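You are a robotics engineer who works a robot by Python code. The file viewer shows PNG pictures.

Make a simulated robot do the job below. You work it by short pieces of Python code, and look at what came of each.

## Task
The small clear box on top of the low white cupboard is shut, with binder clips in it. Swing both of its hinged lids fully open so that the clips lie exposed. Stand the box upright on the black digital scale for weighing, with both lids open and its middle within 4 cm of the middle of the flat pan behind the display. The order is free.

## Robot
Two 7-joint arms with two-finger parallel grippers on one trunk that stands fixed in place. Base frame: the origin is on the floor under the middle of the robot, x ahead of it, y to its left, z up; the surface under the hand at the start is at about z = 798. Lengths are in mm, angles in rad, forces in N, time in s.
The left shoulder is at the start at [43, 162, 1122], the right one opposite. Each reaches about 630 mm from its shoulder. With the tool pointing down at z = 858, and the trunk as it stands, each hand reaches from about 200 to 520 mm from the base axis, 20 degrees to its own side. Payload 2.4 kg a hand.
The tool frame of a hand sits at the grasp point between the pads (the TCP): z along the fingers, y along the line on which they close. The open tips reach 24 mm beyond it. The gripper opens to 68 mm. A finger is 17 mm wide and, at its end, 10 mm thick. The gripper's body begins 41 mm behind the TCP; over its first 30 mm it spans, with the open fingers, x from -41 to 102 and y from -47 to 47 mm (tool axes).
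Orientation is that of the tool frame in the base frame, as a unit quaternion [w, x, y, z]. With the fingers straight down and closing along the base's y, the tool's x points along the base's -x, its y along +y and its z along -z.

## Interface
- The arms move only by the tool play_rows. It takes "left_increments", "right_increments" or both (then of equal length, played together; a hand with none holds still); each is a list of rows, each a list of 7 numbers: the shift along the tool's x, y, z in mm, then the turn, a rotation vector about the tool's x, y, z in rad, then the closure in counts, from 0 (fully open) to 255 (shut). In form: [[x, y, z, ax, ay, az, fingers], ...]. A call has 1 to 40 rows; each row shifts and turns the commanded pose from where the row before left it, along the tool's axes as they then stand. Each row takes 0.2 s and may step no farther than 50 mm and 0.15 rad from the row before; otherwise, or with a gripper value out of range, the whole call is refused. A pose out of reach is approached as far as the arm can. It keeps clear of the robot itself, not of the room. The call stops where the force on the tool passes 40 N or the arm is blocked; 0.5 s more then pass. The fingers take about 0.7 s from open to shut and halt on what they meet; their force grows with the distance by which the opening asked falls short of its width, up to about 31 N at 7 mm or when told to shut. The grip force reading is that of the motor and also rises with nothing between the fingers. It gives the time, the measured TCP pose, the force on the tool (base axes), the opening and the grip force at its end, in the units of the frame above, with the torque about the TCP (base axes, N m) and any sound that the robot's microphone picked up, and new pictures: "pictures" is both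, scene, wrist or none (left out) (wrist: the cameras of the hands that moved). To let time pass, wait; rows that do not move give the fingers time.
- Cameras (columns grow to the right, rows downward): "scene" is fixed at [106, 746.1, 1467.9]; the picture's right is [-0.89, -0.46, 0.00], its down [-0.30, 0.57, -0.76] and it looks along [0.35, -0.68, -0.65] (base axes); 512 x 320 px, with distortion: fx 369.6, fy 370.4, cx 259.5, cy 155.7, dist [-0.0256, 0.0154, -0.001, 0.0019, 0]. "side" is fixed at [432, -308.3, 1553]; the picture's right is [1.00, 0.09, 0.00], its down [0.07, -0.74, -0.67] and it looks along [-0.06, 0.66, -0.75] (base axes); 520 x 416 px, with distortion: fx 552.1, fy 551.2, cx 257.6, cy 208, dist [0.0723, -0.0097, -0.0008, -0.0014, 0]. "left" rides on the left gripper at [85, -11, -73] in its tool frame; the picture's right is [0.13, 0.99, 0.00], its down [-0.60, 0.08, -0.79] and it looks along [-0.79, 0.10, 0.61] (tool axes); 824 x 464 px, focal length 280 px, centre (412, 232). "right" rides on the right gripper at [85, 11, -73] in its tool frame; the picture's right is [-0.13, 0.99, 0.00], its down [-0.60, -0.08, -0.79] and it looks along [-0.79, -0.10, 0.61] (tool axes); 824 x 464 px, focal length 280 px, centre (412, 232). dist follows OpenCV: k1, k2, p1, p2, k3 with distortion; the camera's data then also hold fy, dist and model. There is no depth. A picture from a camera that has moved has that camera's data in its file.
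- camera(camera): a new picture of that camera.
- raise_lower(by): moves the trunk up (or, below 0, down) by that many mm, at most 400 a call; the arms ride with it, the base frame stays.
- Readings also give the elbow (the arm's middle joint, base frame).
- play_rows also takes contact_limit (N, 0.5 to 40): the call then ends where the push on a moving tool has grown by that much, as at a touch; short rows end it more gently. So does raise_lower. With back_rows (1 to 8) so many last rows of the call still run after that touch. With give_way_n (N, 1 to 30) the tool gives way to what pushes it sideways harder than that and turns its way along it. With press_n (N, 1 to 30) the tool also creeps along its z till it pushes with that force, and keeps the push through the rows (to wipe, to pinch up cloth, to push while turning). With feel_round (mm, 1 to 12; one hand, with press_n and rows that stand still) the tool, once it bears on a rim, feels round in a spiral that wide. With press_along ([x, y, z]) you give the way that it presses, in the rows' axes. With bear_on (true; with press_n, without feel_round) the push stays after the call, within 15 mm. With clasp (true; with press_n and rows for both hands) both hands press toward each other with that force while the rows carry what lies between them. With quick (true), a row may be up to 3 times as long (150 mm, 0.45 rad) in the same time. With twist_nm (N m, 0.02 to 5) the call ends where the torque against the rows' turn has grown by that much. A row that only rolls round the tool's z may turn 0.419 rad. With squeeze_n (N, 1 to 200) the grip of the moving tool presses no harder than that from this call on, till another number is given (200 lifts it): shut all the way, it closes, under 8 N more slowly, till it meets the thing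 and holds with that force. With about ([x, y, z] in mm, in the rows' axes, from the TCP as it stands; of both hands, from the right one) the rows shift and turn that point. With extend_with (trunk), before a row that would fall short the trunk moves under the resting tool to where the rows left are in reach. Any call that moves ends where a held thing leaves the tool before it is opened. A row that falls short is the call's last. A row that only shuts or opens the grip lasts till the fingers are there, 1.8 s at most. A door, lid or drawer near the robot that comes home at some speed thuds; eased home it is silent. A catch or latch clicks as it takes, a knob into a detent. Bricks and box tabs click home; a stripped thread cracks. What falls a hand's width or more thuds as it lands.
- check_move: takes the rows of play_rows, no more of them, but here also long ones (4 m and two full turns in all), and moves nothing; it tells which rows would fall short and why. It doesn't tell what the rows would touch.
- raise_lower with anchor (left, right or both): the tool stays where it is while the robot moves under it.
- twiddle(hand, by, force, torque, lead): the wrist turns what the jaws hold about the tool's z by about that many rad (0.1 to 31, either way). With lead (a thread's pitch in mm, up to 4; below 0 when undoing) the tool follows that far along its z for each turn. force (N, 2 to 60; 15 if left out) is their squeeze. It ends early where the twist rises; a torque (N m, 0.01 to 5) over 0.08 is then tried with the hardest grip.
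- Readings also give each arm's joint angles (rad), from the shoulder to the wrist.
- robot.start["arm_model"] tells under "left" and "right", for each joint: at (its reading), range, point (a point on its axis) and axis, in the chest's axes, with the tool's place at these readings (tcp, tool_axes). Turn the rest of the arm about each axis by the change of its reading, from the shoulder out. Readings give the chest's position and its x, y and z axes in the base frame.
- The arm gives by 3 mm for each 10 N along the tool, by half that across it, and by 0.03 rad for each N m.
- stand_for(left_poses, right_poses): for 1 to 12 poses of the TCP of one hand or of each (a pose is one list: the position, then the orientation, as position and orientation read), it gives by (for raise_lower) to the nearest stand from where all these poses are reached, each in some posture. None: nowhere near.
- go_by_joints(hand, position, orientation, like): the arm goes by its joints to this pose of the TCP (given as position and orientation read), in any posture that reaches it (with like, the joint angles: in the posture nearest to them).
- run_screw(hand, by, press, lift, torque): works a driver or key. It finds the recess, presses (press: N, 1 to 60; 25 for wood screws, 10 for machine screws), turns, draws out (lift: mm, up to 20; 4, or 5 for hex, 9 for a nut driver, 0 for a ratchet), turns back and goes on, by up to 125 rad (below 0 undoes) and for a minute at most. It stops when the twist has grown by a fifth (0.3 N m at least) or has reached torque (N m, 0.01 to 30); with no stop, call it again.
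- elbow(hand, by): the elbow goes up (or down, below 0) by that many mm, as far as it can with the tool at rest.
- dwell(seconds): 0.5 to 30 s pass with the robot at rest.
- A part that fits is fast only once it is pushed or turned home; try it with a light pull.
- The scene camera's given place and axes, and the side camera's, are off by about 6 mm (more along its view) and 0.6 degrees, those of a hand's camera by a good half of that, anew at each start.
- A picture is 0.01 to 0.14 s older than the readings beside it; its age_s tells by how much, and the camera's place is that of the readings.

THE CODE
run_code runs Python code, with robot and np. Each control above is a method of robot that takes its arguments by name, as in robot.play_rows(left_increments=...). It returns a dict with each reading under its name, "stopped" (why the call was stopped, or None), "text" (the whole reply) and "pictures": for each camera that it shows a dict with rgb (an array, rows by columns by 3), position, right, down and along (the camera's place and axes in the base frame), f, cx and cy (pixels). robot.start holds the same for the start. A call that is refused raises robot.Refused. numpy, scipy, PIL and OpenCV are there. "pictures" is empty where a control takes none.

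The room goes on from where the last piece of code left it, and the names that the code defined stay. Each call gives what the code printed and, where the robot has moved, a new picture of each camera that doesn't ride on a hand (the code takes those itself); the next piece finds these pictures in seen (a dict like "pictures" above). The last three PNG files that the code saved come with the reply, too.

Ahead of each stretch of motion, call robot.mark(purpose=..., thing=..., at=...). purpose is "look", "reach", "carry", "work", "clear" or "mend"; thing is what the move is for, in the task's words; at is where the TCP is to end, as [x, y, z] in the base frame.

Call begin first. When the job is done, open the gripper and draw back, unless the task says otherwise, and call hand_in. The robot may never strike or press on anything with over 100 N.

Request:
begin()

```text
The code runs in /workdir/runs/start0.
time: 0.0
left_position: [297.1, 268.4, 1148.8]
left_orientation: [0.001, 0.0, 1.0, 0.0]
left_ft_force: [-0.4, 0.0, 0.7]
left_ft_torque: [0.03, 0.03, 0.04]
left_opening: 67.8
left_grasp_force: 0.2
left_joint angles: [-0.073, 2.196, 0.538, 1.772, 2.243, -1.716, 0.48]
left_elbow: [89.7, 347.5, 1265.9]
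right_position: [323.4, -45.6, 1090.5]
right_orientation: [-0.002, -0.002, 1.0, 0.0]
right_ft_force: [0.4, 0.6, -1.1]
right_ft_torque: [0.01, 0.01, 0.0]
right_opening: 67.8
right_grasp_force: 0.0
right_joint angles: [1.773, 0.429, -1.136, 1.799, 1.791, -2.011, 1.44]
right_elbow: [269.1, -239.6, 1161.0]
trunk travel left (down, up): [-337.0, 513.0]
chest position: [28.0, 0.7, 1123.8]
chest axes: [[0.9952, -0.0001, -0.0976], [0.0, 1.0, -0.0013], [0.0976, 0.0013, 0.9952]]
at 0 s; pictures: scene, side
```

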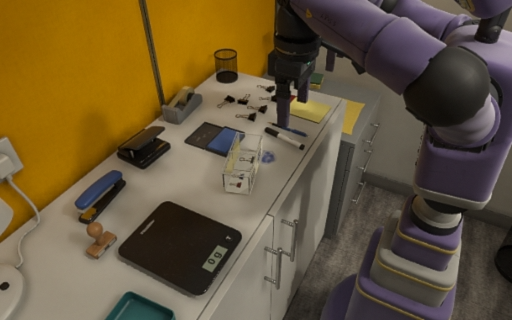

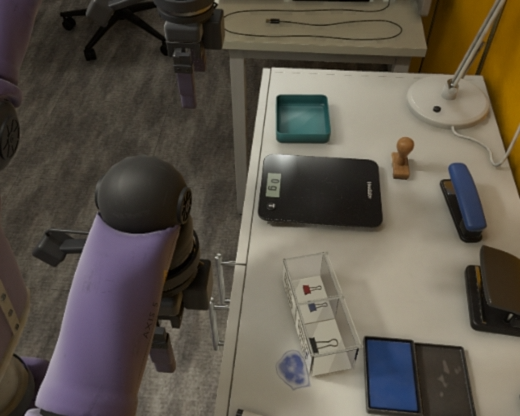

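```python
from PIL import Image
import cv2, json
print(robot.start.keys())
print(robot.start['arm_model'])
P={}
for c in ['scene','side','left','right']:
    r=robot.camera(camera=c)
    P[c]=r['pictures'][c]
    print(c,{k:v for k,v in P[c].items() if k!='rgb'})
def crop(p,box,s,name):
    im=Image.fromarray(p['rgb'] if isinstance(p,dict) else p).crop(box)
    im=im.resize((int(im.width*s),int(im.height*s)),Image.BICUBIC); im.save(name)
crop(P['side'],(260,235,380,395),7,'a.png')
crop(P['scene'],(200,115,290,205),10,'b.png')
Image.fromarray(np.vstack([P['left']['rgb'],P['right']['rgb']])).save('c.png')
```

```text
dict_keys(['stopped', 'text', 'time', 'left_position', 'left_orientation', 'left_ft_force', 'left_ft_torque', 'left_opening', 'left_grasp_force', 'left_joint angles', 'left_elbow', 'right_position', 'right_orientation', 'right_ft_force', 'right_ft_torque', 'right_opening', 'right_grasp_force', 'right_joint angles', 'right_elbow', 'trunk travel left (down, up)', 'chest position', 'chest axes', 'pictures', 'arm_model'])
{'left': {'at': [-0.07365, 2.19493, 0.53826, 1.77133, 2.24327, -1.71514, 0.47927], 'range': [[-1.15192, 2.96706], [-0.40143, 2.56563], [-2.56563, 2.56563], [0.03491, 2.51327], [-2.86234, 2.86234], [-2.00713, 2.00713], [-3.00197, 3.00197]], 'point': [[15.0, 99.6, 0.1], [15.0, 160.8, 0.2], [17.9, 218.9, 42.1], [47.8, 346.8, 149.2], [114.2, 333.9, 182.4], [243.3, 265.5, 217.2], [248.9, 265.6, 162.5]], 'axis': [[0.0001, -1.0, -0.0013], [0.9976, 0.0002, -0.0692], [-0.0403, -0.8107, -0.5841], [0.4632, 0.5028, -0.7298], [-0.8596, 0.4555, -0.2317], [-0.4574, -0.8879, -0.0484], [-0.1018, -0.0018, 0.9948]], 'slides': [False, False, False, False, False, False, False], 'tcp': [260.2, 265.8, 52.1], 'tool_axes': [[-0.9948, -0.0014, -0.1018], [-0.0015, 1.0, 0.0017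], [0.1018, 0.0018, -0.9948]]}, 'right': {'at': [1.77395, 0.42865, -1.13534, 1.79874, 1.79141, -2.01062, 1.44007], 'range': [[-1.15192, 2.96706], [-0.40143, 2.56563], [-2.56563, 2.56563], [0.03491, 2.51327], [-2.86234, 2.86234], [-2.00713, 2.00713], [-3.00197, 3.00197]], 'point': [[15.0, -102.6, -0.1], [15.0, -163.7, -0.2], [78.9, -193.5, 13.2], [235.3, -241.6, 57.4], [264.9, -183.9, 95.9], [275.9, -49.3, 161.4], [281.4, -49.2, 106.7]], 'axis': [[0.0001, -1.0, -0.0013], [0.2061, 0.0013, -0.9785], [0.8901, -0.4157, 0.1869], [-0.3584, -0.3848, 0.8506], [0.0733, 0.8967, 0.4365], [0.9866, -0.1293, 0.0999], [0.101, 0.0012, -0.9949]], 'slides': [False, False, False, False, False, False, False], 'tcp': [292.6, -49.1, -3.7], 'tool_axes': [[-0.9949, -0.001, -0.101], [-0.0011, 1.0, 0.0011], [0.101, 0.0012, -0.9949]]}}
scene {'position': array([ 106. ,  746.1, 1467.9]), 'right': array([-0.886 , -0.4637,  0.    ]), 'down': array([-0.2991,  0.5715, -0.7642]), 'along': array([ 0.3543, -0.6771, -0.645 ]), 'f': 369.6, 'cx': 259.5, 'cy': 155.7, 'fy': 370.4, 'dist': array([-0.0256,  0.0154, -0.001 ,  0.0019,  0.    ]), 'model': 'radial', 'age_s': 0.132}
side {'position': array([ 432. , -308.3, 1553. ]), 'right': array([0.996 , 0.0893, 0.    ]), 'down': array([ 0.0667, -0.7438, -0.6651]), 'along': array([-0.0594,  0.6624, -0.7468]), 'f': 552.1, 'cx': 257.6, 'cy': 208.0, 'fy': 551.2, 'dist': array([ 0.0723, -0.0097, -0.0008, -0.0014,  0.    ]), 'model': 'radial', 'age_s': 0.121}
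left {'position': array([ 213.1,  256.4, 1221.4]), 'right': array([-0.1314,  0.9913, -0.0016]), 'down': array([0.6031, 0.0812, 0.7935]), 'along': array([ 0.7868,  0.1033, -0.6086]), 'f': 280.4, 'cx': 412.0, 'cy': 232.0, 'age_s': 0.127}
right {'position': array([ 238.5,  -35.3, 1161.7]), 'right': array([ 0.1282,  0.9917, -0.0021]), 'down': array([ 0.6057, -0.0767,  0.792 ]), 'along': array([ 0.7852, -0.1028, -0.6106]), 'f': 280.4, 'cx': 412.0, 'cy': 232.0, 'age_s': 0.109}
at 0 s; pictures: a.png, b.png, c.png
```

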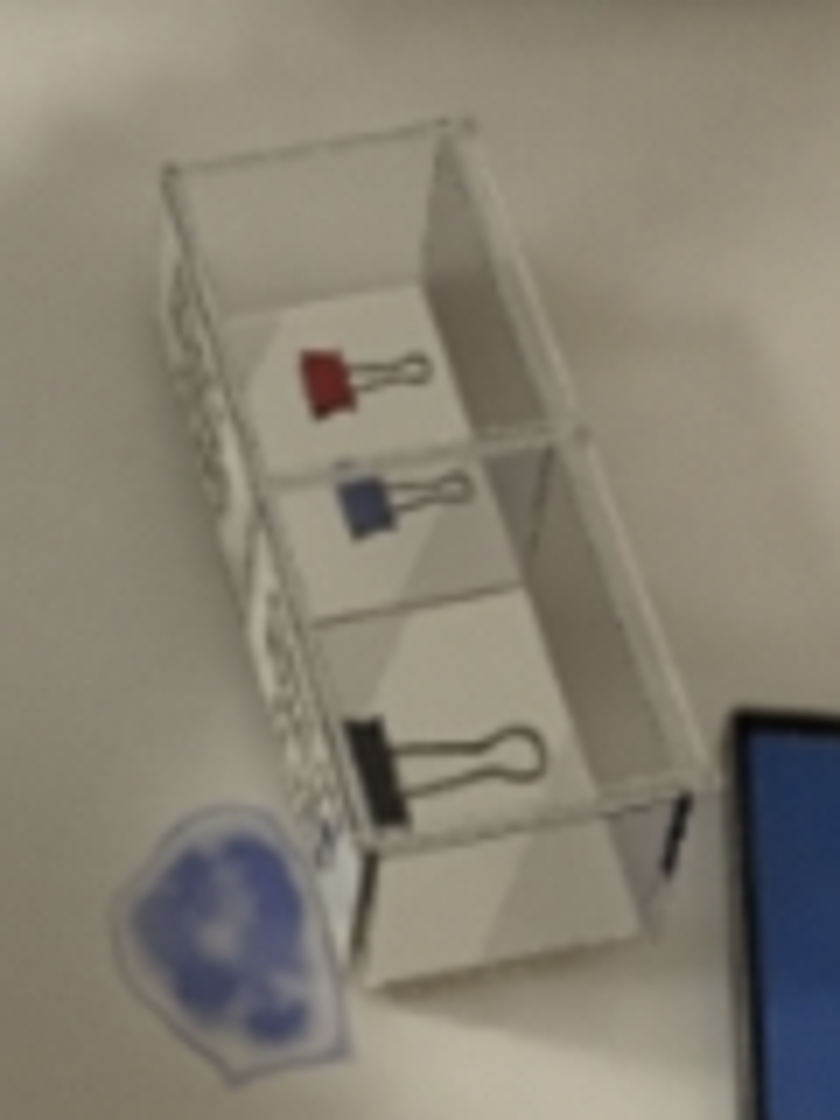

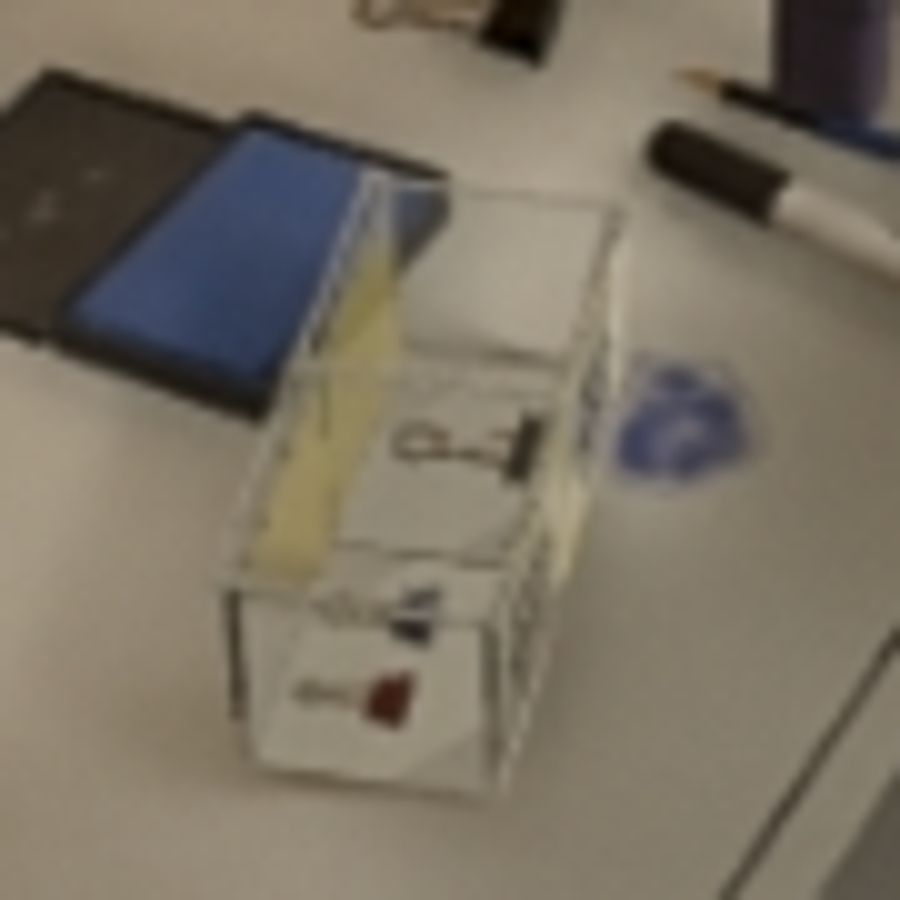

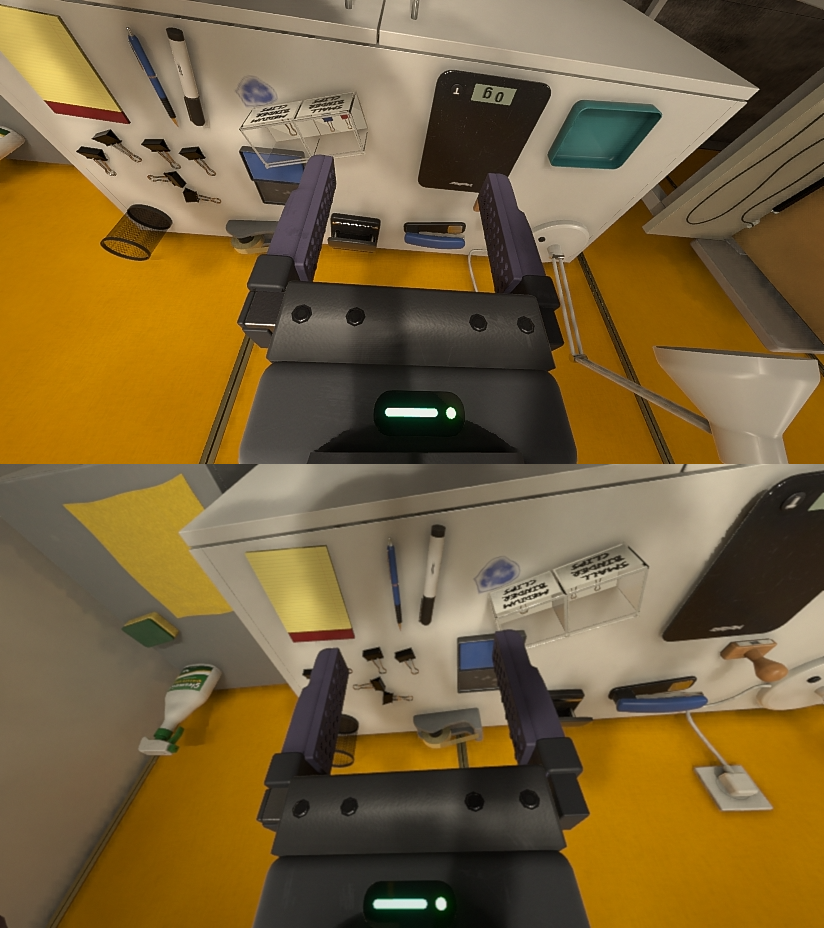

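```python
def rot(p): return p['rgb'][::-1,::-1].copy()
def avg(c,n=8):
    L=[robot.camera(camera=c)['pictures'][c] for i in range(n)]
    p=dict(L[-1]); p['rgb']=np.mean([l['rgb'] for l in L],0).round().astype(np.uint8); return p
P0={c:avg(c) for c in P}
crop(P0['left'],(225,75,385,185),7,'a.png')
crop(P0['right'],(475,65,665,195),6,'b.png')
crop(P0['side'],(260,235,380,395),7,'c.png')
```

```text
at 0 s; pictures: a.png, b.png, c.png
```

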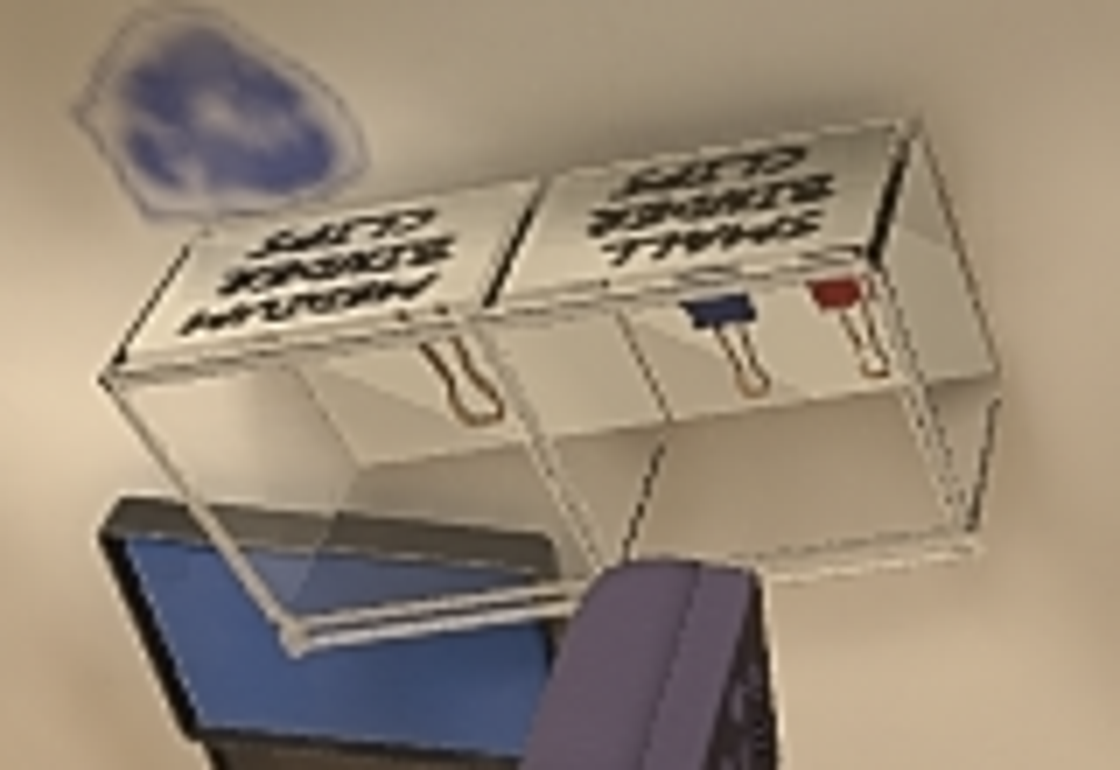

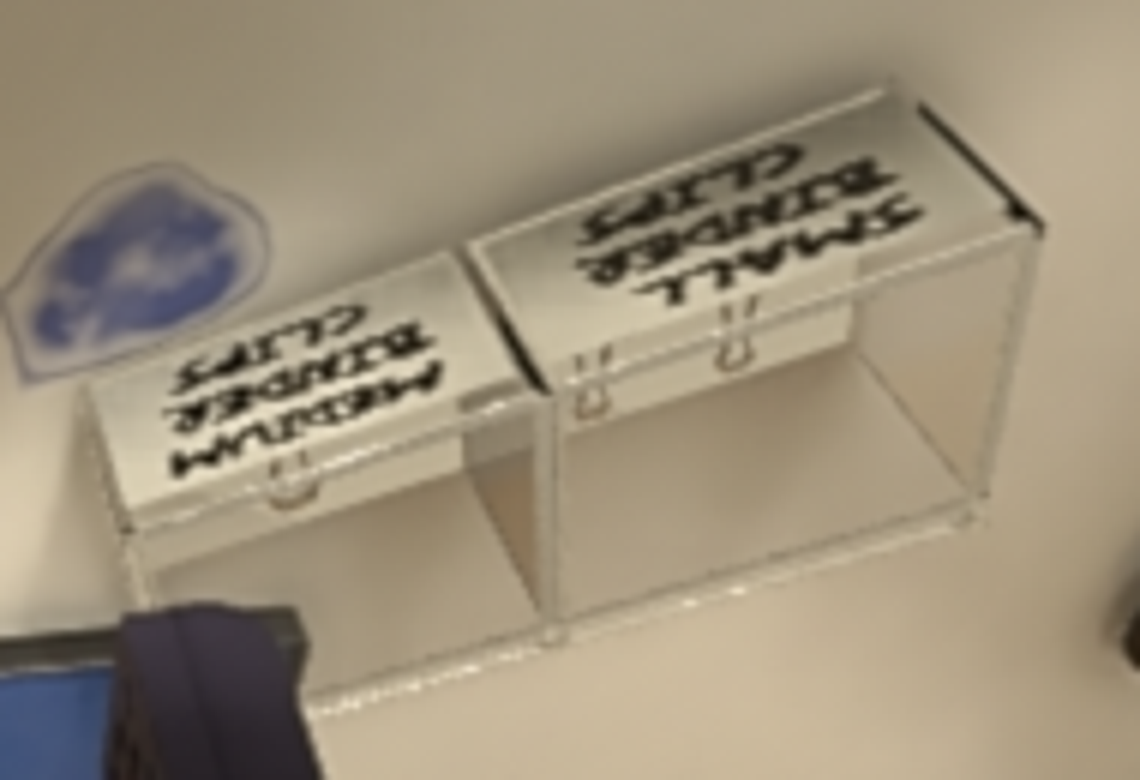

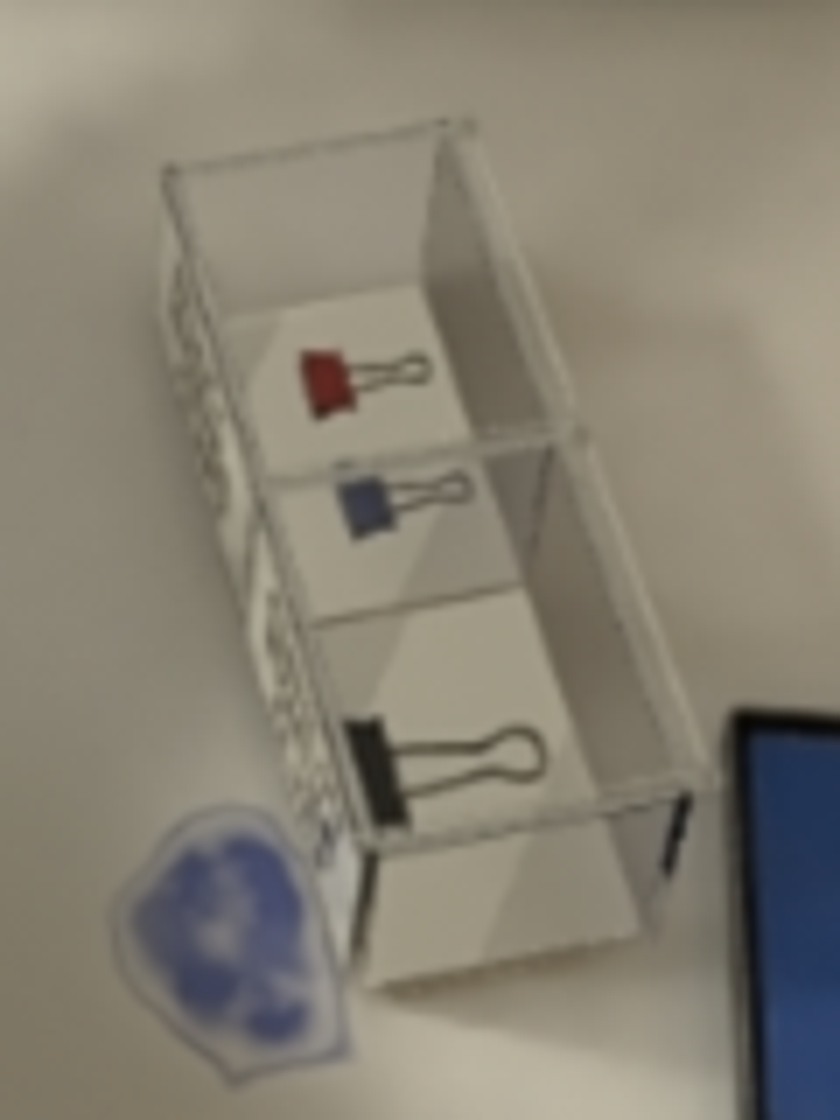

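```python
from scipy.spatial.transform import Rotation as Rt
from scipy.optimize import least_squares
np.set_printoptions(precision=1,suppress=True,linewidth=150)
def Kd(p):
    return np.array([[p['f'],0,p['cx']],[0,p.get('fy',p['f']),p['cy']],[0,0,1.]]),np.array(p.get('dist',np.zeros(5)),float)
def RC(p): return np.array([p['right'],p['down'],p['along']],float)
def ray(p,uv):
    K,d=Kd(p); xy=cv2.undistortPoints(np.array([[uv]],float),K,d)[0,0]
    v=RC(p).T@np.array([xy[0],xy[1],1]); return v/np.linalg.norm(v)
def proj(p,X):
    K,d=Kd(p); X=np.atleast_2d(X).astype(float)
    Y=(X-p['position'])@RC(p).T
    return cv2.projectPoints(Y,np.zeros(3),np.zeros(3),K,d)[0][:,0]
def onz(p,uv,z):
    v=ray(p,uv); return p['position']+v*(z-p['position'][2])/v[2]
def tri(obs):
    A=np.zeros((3,3));b=np.zeros(3)
    for p,uv in obs:
        v=ray(p,uv);M=np.eye(3)-np.outer(v,v);A+=M;b+=M@p['position']
    X=np.linalg.solve(A,b); return X,[np.round(proj(p,X)[0]-uv,1) for p,uv in obs]
def uc(x0,y0,s): return lambda u,v:np.array([x0+u/s-.5,y0+v/s-.5])
l=uc(225,75,7); r=uc(475,65,6); s=uc(260,235,7); c=uc(200,115,10)
O={
'TFL':dict(left=l(872,263),right=r(1040,228),side=s(170,170),scene=c(505,605)),
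'TFR':dict(left=l(103,380),right=r(127,533),side=s(368,845),scene=c(622,208)),
'TBL':dict(left=l(975,540),right=r(978,512),side=s(462,124),scene=c(230,585)),
'TBR':dict(left=l(292,640),side=s(705,782),scene=c(372,178)),
'BFL':dict(left=l(916,120),right=r(893,82),scene=c(503,795)),
'BFR':dict(left=l(195,232),right=r(82,385),side=s(355,990)),
'BBL':dict(left=l(1002,378),side=s(425,283),scene=c(245,762)),
'BBR':dict(left=l(360,468),side=s(655,935)),
'TFM':dict(left=l(484,318),right=r(548,395),side=s(262,490)),
'TBM':dict(right=r(552,632),side=s(575,433)),
'ink':dict(left=l(222,120),right=r(140,270),side=s(225,930),scene=c(680,430)),
'red':dict(left=l(835,293),side=s(326,382),scene=c(390,700)),
}
for k,o in O.items():
    X,e=tri([(P0[n],uv) for n,uv in o.items()]); print(k,X,e)
crop(P0['side'],(245,140,395,240),7,'a.png')
crop(P0['scene'],(105,190,255,305),7,'b.png')
crop(P0['left'],(405,55,565,205),6,'c.png')
```

```text
TFL [422.9 195.8 869.6] [array([-2.5,  1.4]), array([1.6, 0.8]), array([-2.7,  0.8]), array([-1.4,  1.1])]
TFR [470.5  41.6 867. ] [array([-1.5,  1.7]), array([0.8, 0.5]), array([-2.5,  1. ]), array([-0.8,  0.9])]
TBL [486.6 216.  866.8] [array([-1.4,  1.7]), array([ 0.7, -0.2]), array([-2.6,  0.9]), array([-1.3,  0.6])]
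TBR [535.5  61.4 867.3] [array([-1. ,  2.2]), array([-2. ,  0.5]), array([-0.4,  0.9])]
BFL [422.4 197.2 809.6] [array([-1.9, -0.4]), array([ 1.7, -1.1]), array([-0.8,  0.3])]
BFR [473.5  41.6 805.4] [array([1.1, 1.8]), array([ 0. , -0.3]), array([-1.5,  0.9])]
BBL [484.8 216.2 807.3] [array([-1.2,  1.4]), array([-1.6,  0.1]), array([-0.6,  0.7])]
BBR [534.7  60.9 801.2] [array([1. , 1.5]), array([-1.5,  1.1])]
TFM [449.4 121.5 862. ] [array([0.5, 1.8]), array([ 0.6, -0.9]), array([-0.8,  0.9])]
TBM [515.  142.2 860.7] [array([0.9, 0.3]), array([-0.1,  0.9])]
ink [446.2  52.1 806.6] [array([-1.4,  1.6]), array([ 0.4, -0.1]), array([-1.8,  0.4]), array([-0.6,  0.8])]
red [462.8 182.1 812.6] [array([0.4, 0.4]), array([-1.5,  0.7]), array([-0.7, -0.3])]
at 0 s; pictures: a.png, b.png, c.png
```

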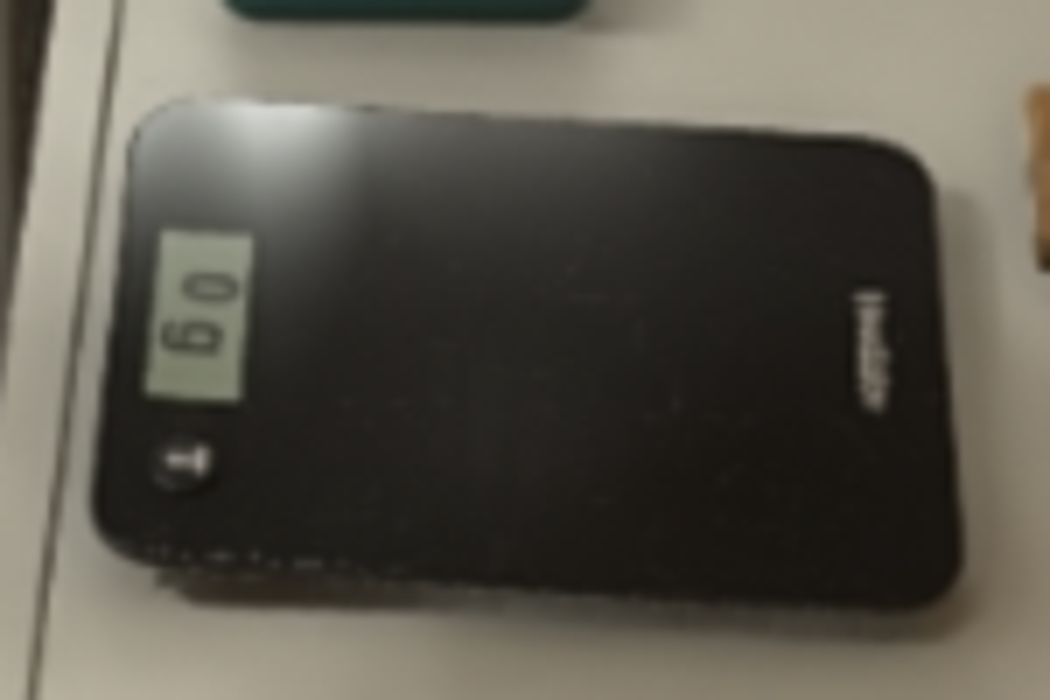

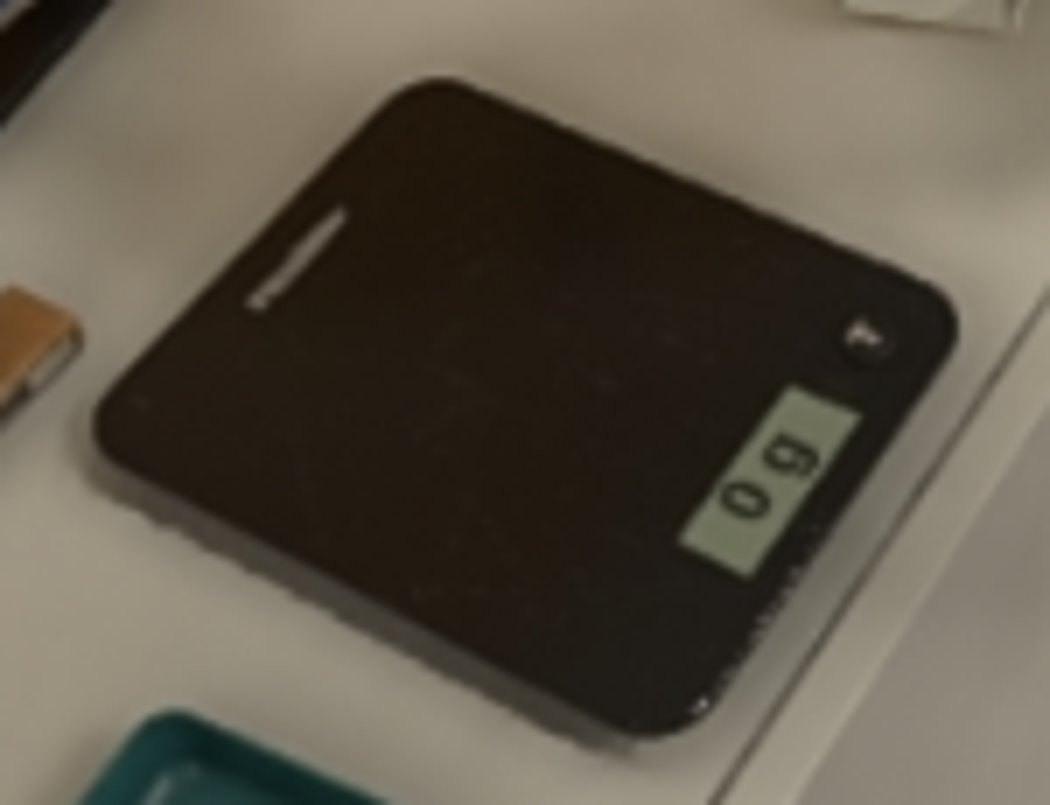

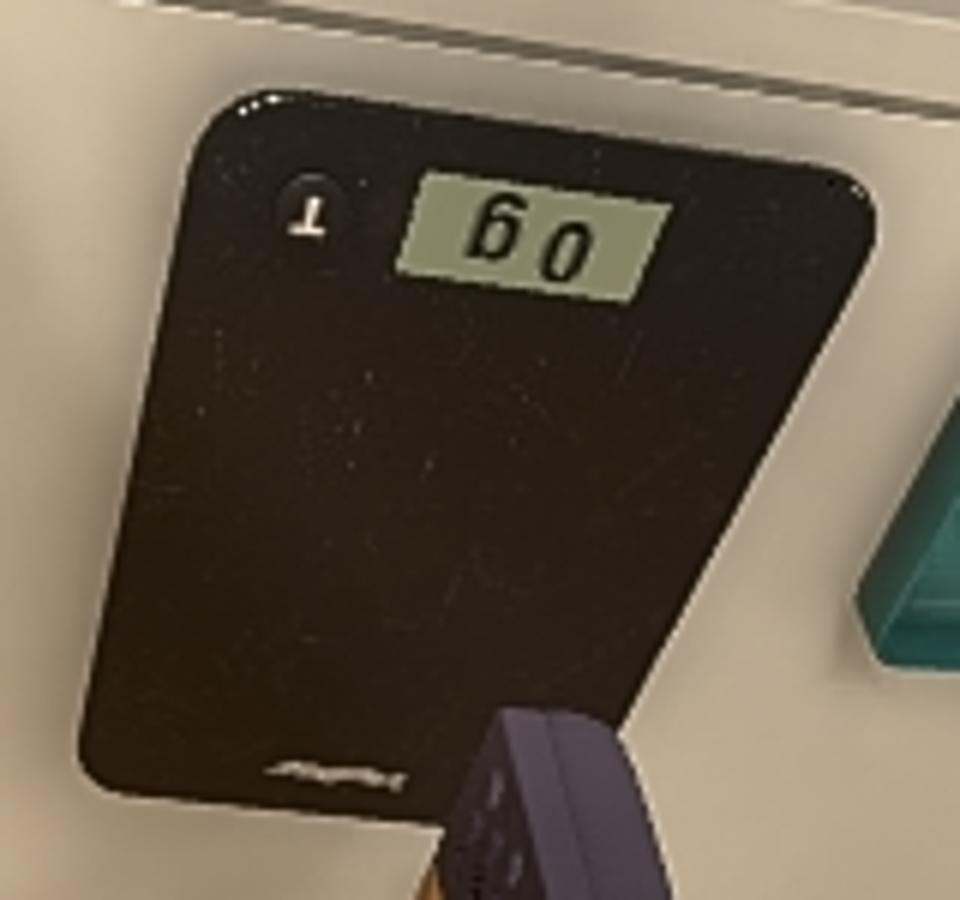

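```python
crop(P0['right'],(650,0,824,200),5,'a.png')
crop(P0['left'],(0,0,300,270),4,'b.png')
crop(P0['right'],(230,50,530,290),4,'c.png')
```

```text
at 0 s; pictures: a.png, b.png, c.png
```

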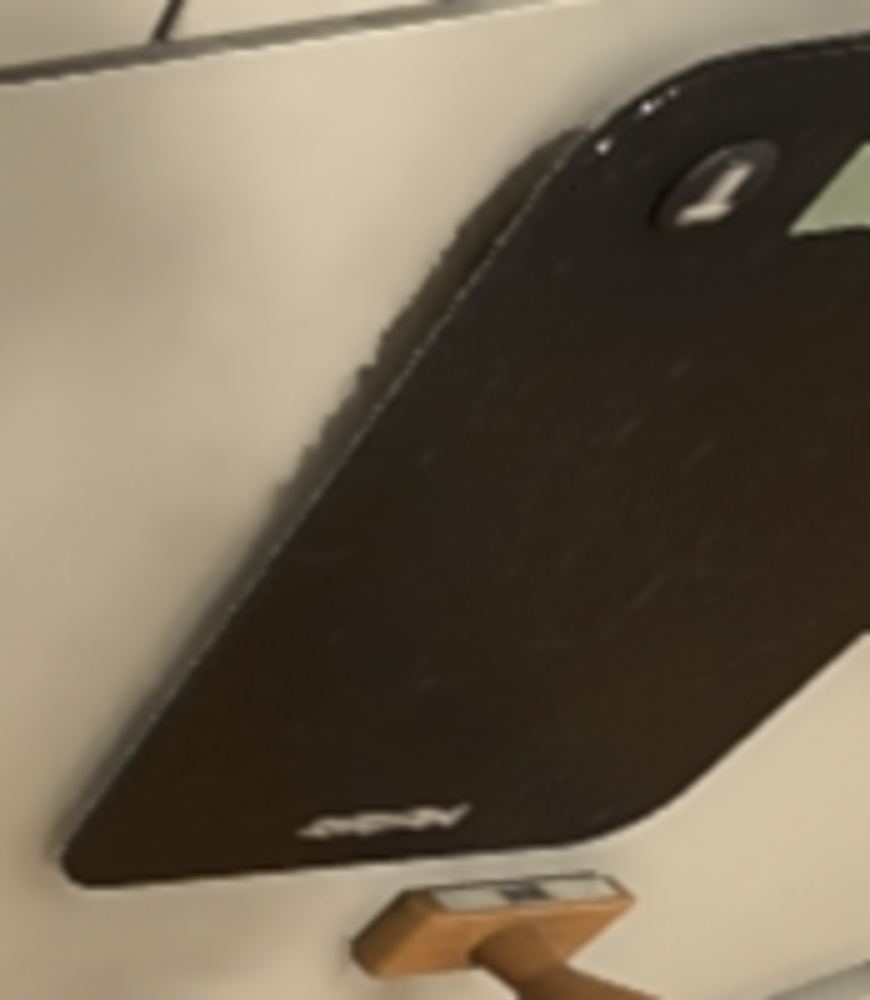

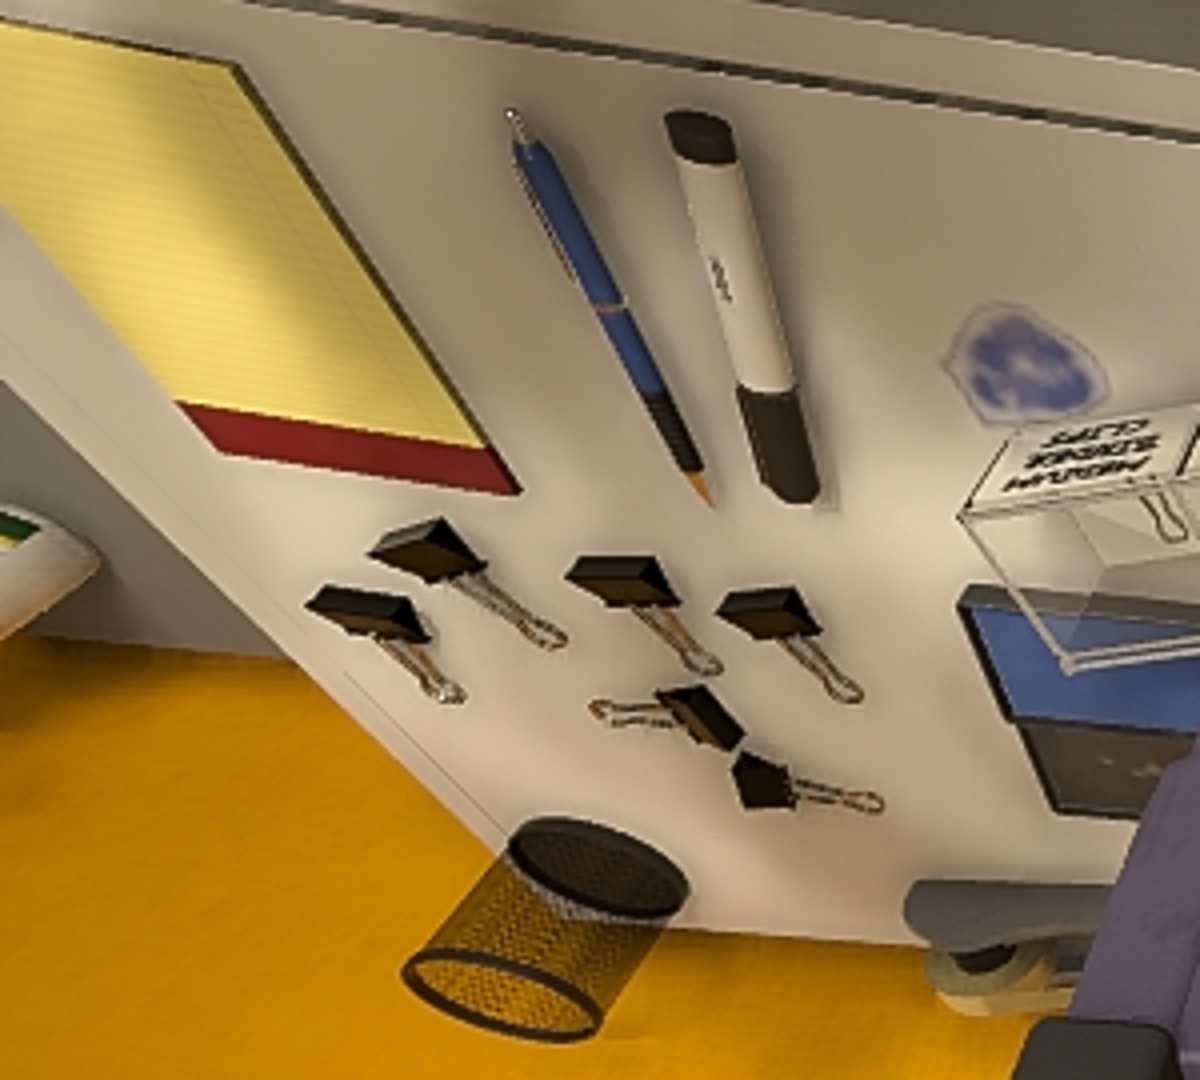

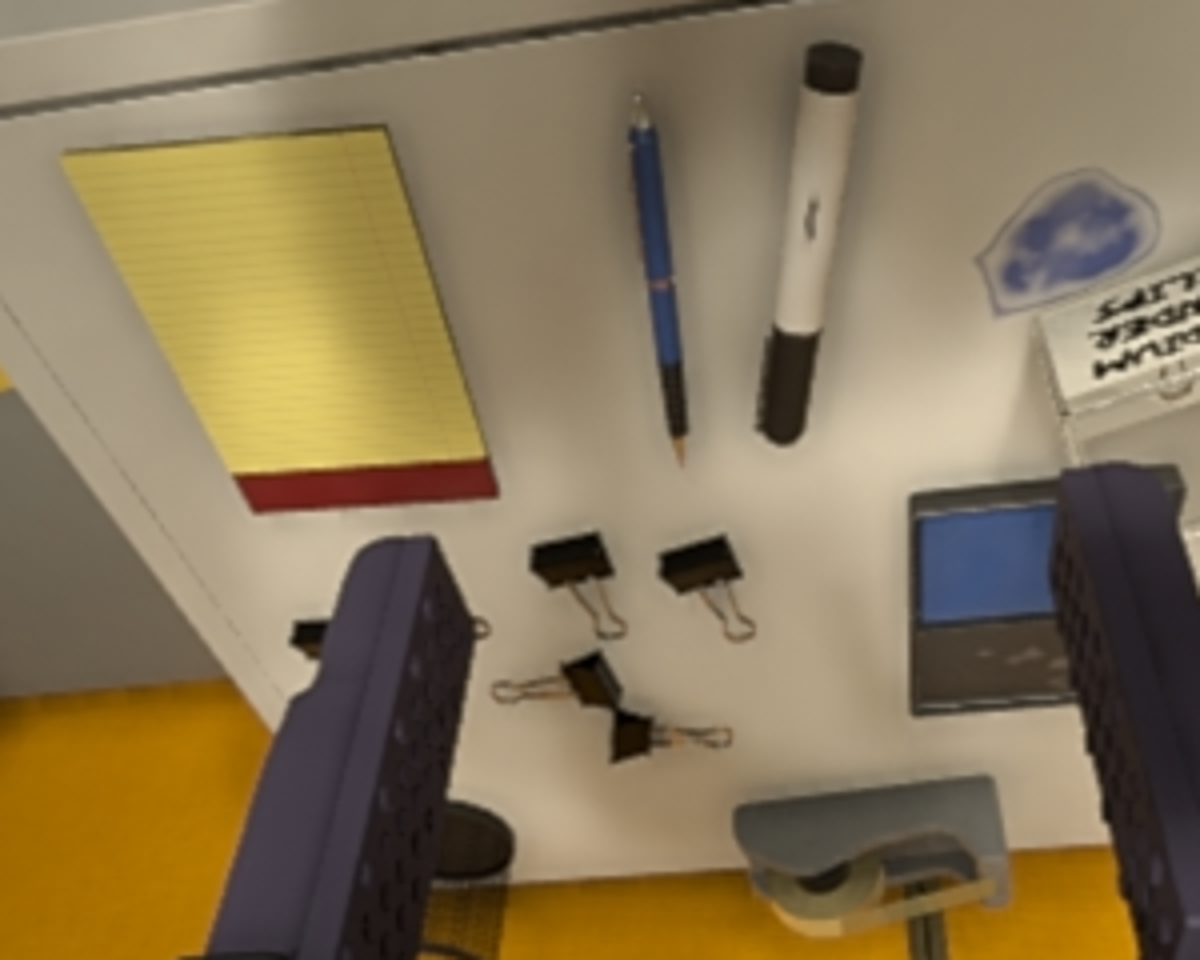

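```python
crop(P0['scene'],(170,70,350,200),7,'a.png')
crop(P0['side'],(220,60,520,416),3.5,'b.png')
crop(P0['scene'],(0,130,330,320),4,'c.png')
```

```text
at 0 s; pictures: a.png, b.png, c.png
```

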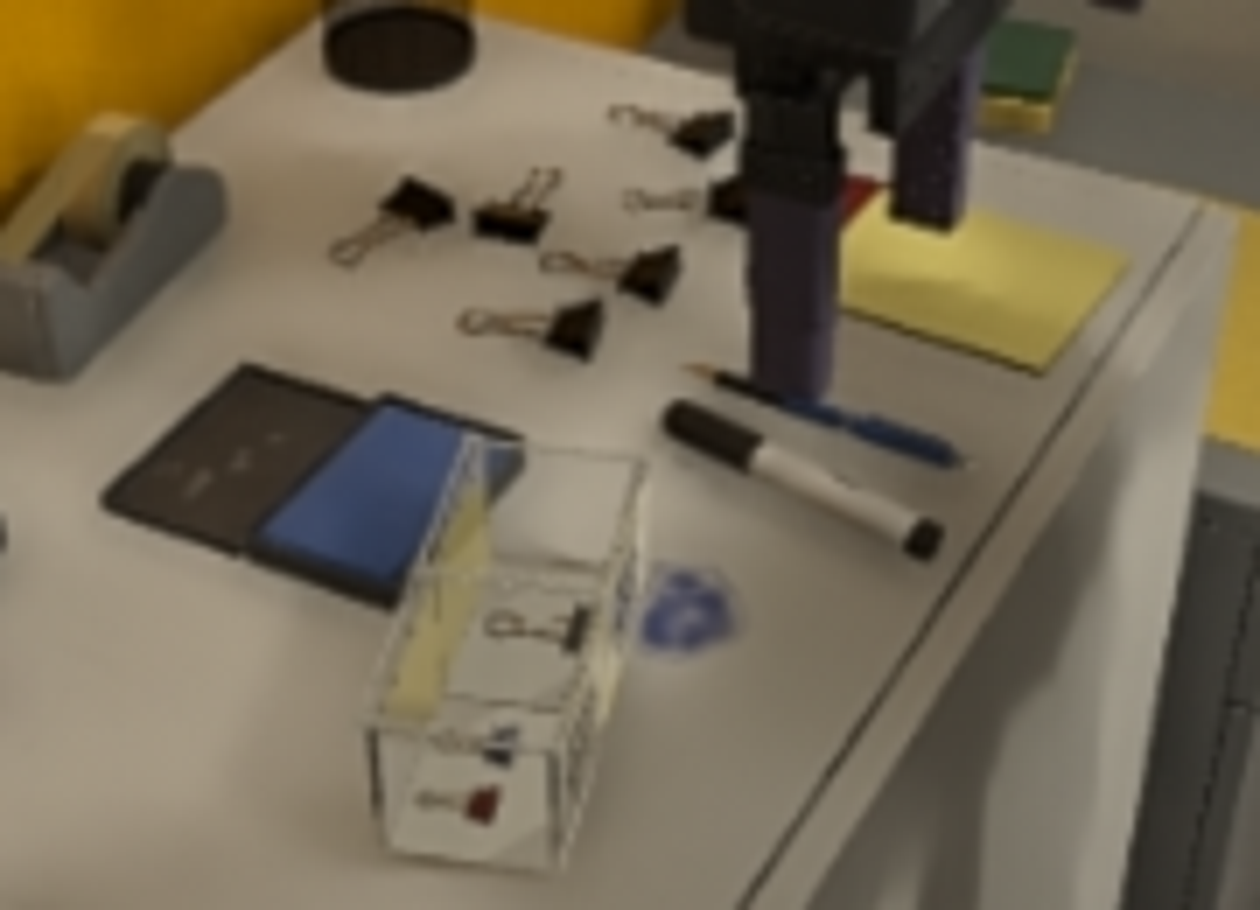

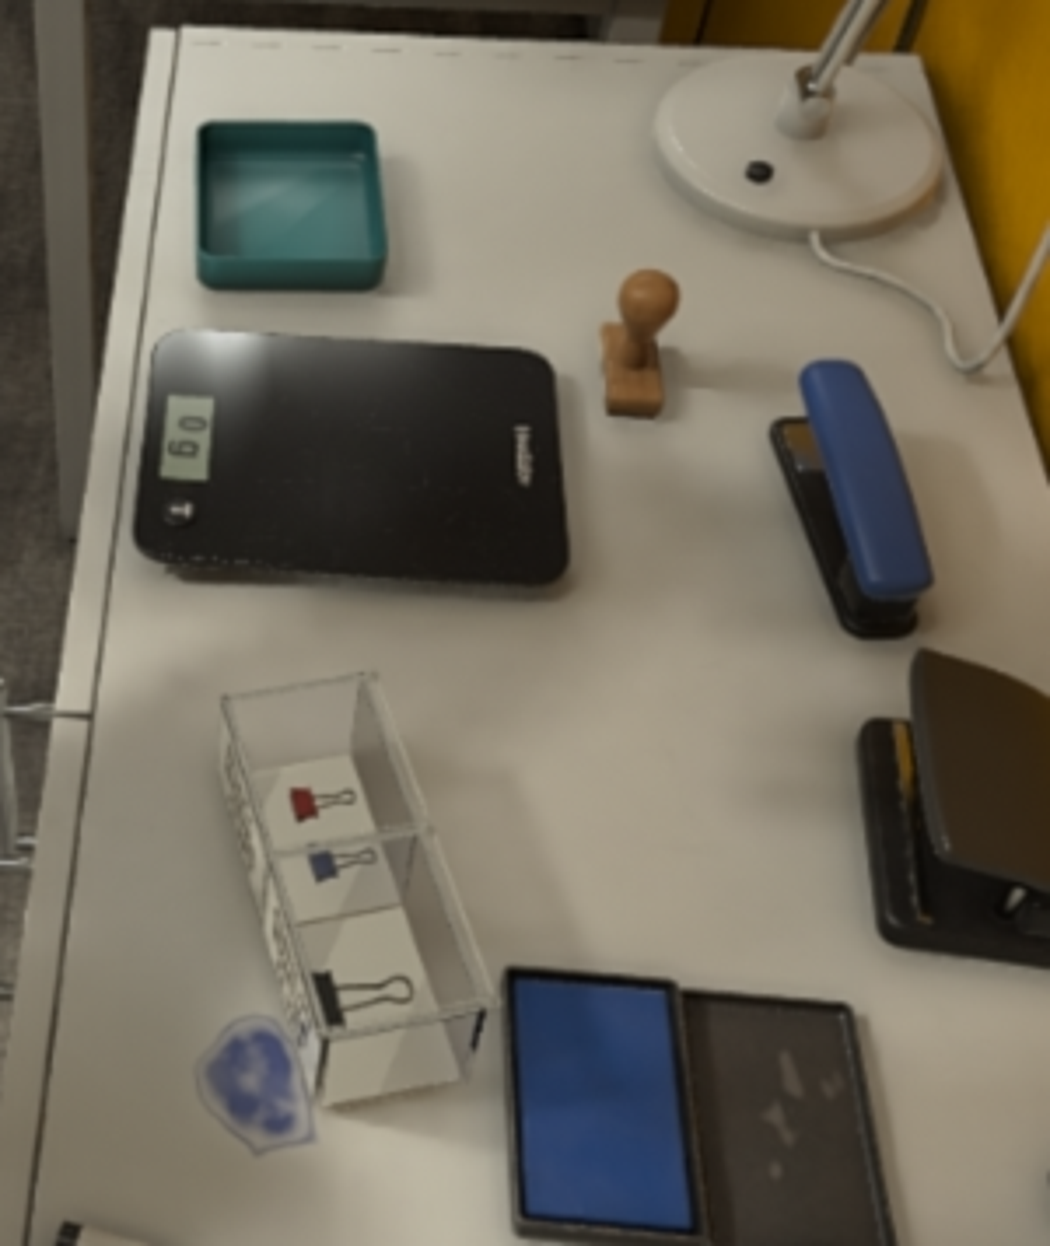

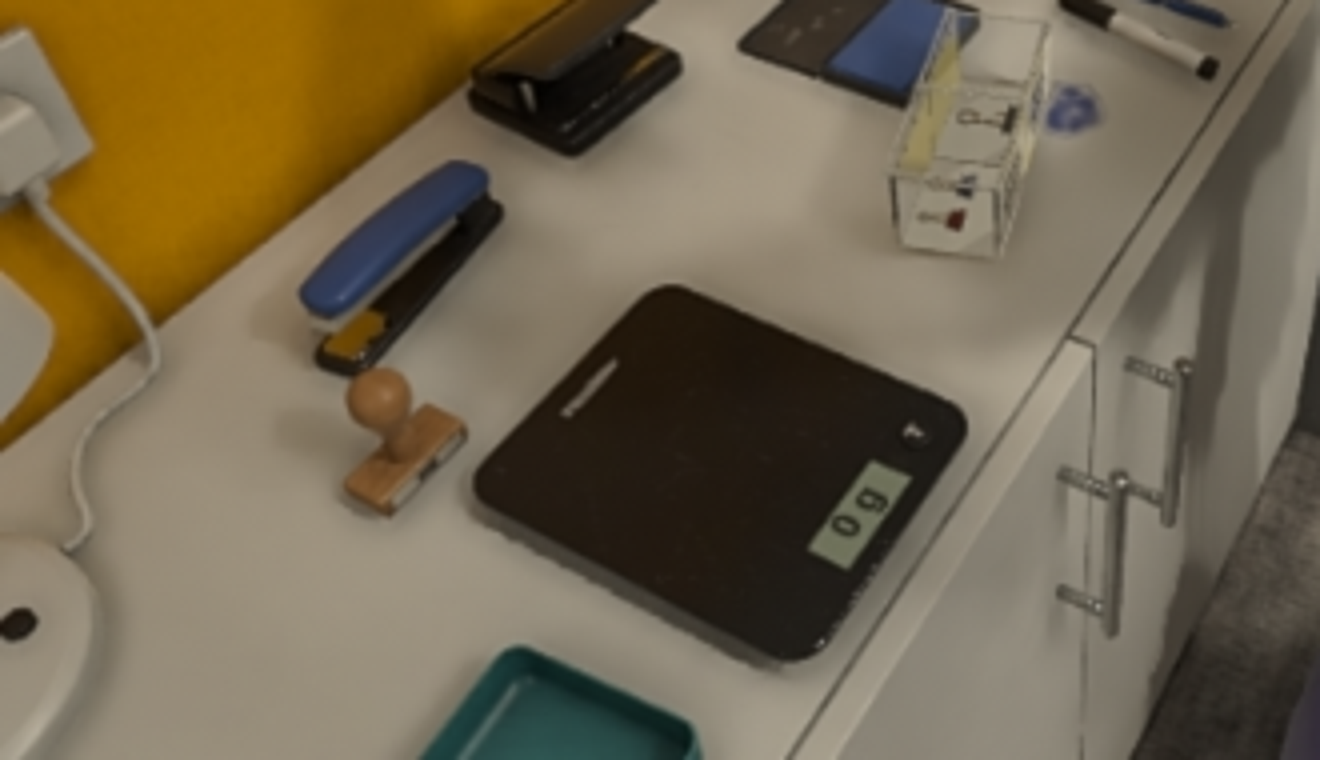

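```python
s2=uc(245,140,7);c2=uc(105,190,7);l2=uc(405,55,6);r2=uc(650,0,5);l3=uc(0,0,4);r3=uc(230,50,4);c3=uc(170,70,7);s3=uc(220,60,3.5);c4=uc(0,130,4)
O.update({
'dFL':dict(side=s2(161,231),scene=c2(750,579),left=l2(672,204)),
'dBL':dict(side=s2(254,235),scene=c2(678,542),left=l2(630,304)),
'dBR':dict(side=s2(242,402),scene=c2(791,384),left=l2(395,272),right=r2(788,236)),
'dFR':dict(side=s2(144,398),scene=c2(862,415),left=l2(425,170)),
'T':dict(side=s2(198,461),scene=c2(855,330),left=l2(307,231),right=r2(705,213)),
'logo':dict(side=s2(871,352),scene=c2(298,260),left=l2(337,775),right=r2(384,822)),
'inktip1':dict(side=s(235,1085),left=l(72,112),right=r(3,293)),
'inktip2':dict(side=s(350,1055),left=l(145,218),right=r(24,385)),
'pen':dict(left=l3(714,508),right=r3(683,466),scene=c3(680,367)),
'padFL':dict(left=l3(232,66),right=r3(385,127),scene=c3(1042,369)),
'padBL':dict(left=l3(516,494),right=r3(497,497)),
'padBR':dict(left=l3(219,452),right=r3(253,514)),
'padFR':dict(right=r3(60,155),scene=c3(1132,263)),
'door':dict(side=s3(91,716),scene=c4(1071,338),right=r2(160,42)),
'lampb':dict(side=s3(759,172),scene=c4(18,624),left=np.array([541.5,239.])),
'ipBR':dict(left=l3(1055,813),right=r3(912,716),scene=c3(245,362)),
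'ipFR':dict(left=l3(972,608),right=r3(919,517),side=s3(523,1222)),
})
names=list(O); cams=['scene','side','left','right']
def adj(p,d):
    q=dict(p); R=Rt.from_rotvec(d[3:]).as_matrix()
    q['position']=p['position']+d[:3]
    for k in ['right','down','along']: q[k]=R@p[k]
    return q
X0=np.array([tri([(P0[n],uv) for n,uv in O[k].items()])[0] for k in names])
def res(x,zs):
    D=x[:24].reshape(4,6);X=x[24:].reshape(-1,3);out=[]
    Q={n:adj(P0[n],D[i]) for i,n in enumerate(cams)}
    for i,n in enumerate(cams):
        f=1 if i<2 else .55
        out+=list(D[i,:3]/(4.5*f))+list(D[i,3:]/(0.007*f))
    for j,k in enumerate(names):
        w=1.0 if j<12 else .4
        for n,uv in O[k].items(): out+=list((proj(Q[n],X[j])[0]-uv)/w)
        if k in('inktip1','inktip2'): out.append((X[j,2]-798)/zs)
    return np.array(out)
for zs in (100,1):
    sol=least_squares(res,np.r_[np.zeros(24),X0.ravel()],args=(zs,),loss='soft_l1',x_scale='jac')
    D=sol.x[:24].reshape(4,6);X=sol.x[24:].reshape(-1,3)
    print(sol.cost);print(np.c_[D[:,:3],np.degrees(D[:,3:])*10])
    for k,x in zip(names,X):print(k,x)
Q0={n:adj(P0[n],D[i]) for i,n in enumerate(cams)}; D0=D.copy(); XW=dict(zip(names,X))
```

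```text
21.409998341673056
[[ 5.2 -1.2 -3.9  4.6  0.1  0.1]
 [ 0.7 -1.2  0.6 -1.9  0.1  0.2]
 [-0.9  1.4  1.9  0.2 -0.9  2. ]
 [-0.4 -0.5 -0.8 -0.4  0.5 -0.9]]
TFL [426.6 199.  861.1]
TFR [474.4  41.9 860. ]
TBL [491.  218.9 859.8]
TBR [539.6  62.3 860.3]
BFL [427.6 200.2 800.5]
BFR [475.3  40.7 801.7]
BBL [488.8 218.8 798.8]
BBR [537.3  60.1 797.8]
TFM [451.2 121.2 858.5]
TBM [515.8 141.  857.9]
ink [449.6  52.5 798.6]
red [466.5 183.4 806.1]
dFL [384.7 432.1 815.3]
dBL [409.5 432.  815.9]
dBR [409.8 371.2 815.9]
dFR [385.  370.7 815.6]
T [401.3 346.5 818.8]
logo [573.4 403.3 815.6]
inktip1 [452.4  20.9 797.5]
inktip2 [475.5  28.3 798.4]
pen [527.3 -94.  799.4]
padFL [ 384.7 -164.5  798.7]
padBL [ 532.9 -173.3  798.7]
padBR [ 527.9 -277.7  799.9]
padFR [ 381.4 -273.6  793.6]
door [363.  231.7 794.4]
lampb [721.  646.3 819.8]
ipBR [696.8  -2.8 803.8]
ipFR [558.2   0.  807.7]
21.52773759986949
[[ 5.2 -1.2 -3.9  4.6  0.1  0.1]
 [ 0.6 -1.1  0.6 -2.   0.1  0.1]
 [-0.9  1.4  1.9  0.2 -0.9  2. ]
 [-0.4 -0.6 -0.8 -0.4  0.5 -0.9]]
TFL [426.6 199.  861.1]
TFR [474.3  41.9 860. ]
TBL [491.  218.9 859.8]
TBR [539.6  62.3 860.3]
BFL [427.6 200.2 800.5]
BFR [475.3  40.7 801.7]
BBL [488.8 218.7 798.8]
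BBR [537.3  60.1 797.8]
TFM [451.2 121.2 858.6]
TBM [515.7 140.9 857.9]
ink [449.6  52.5 798.6]
red [466.5 183.4 806.1]
dFL [384.7 432.1 815.3]
dBL [409.4 432.  815.9]
dBR [409.8 371.2 815.9]
dFR [384.9 370.7 815.6]
T [401.3 346.5 818.8]
logo [573.4 403.3 815.6]
inktip1 [452.3  20.9 797.7]
inktip2 [475.5  28.3 798.3]
pen [527.2 -94.  799.4]
padFL [ 384.7 -164.5  798.7]
padBL [ 532.9 -173.3  798.7]
padBR [ 527.8 -277.8  799.9]
padFR [ 381.4 -273.6  793.6]
door [363.  231.7 794.4]
lampb [721.  646.3 819.8]
ipBR [696.8  -2.8 803.8]
ipFR [558.1   0.  807.7]
at 0 s; pictures: none, as the robot has not moved
```

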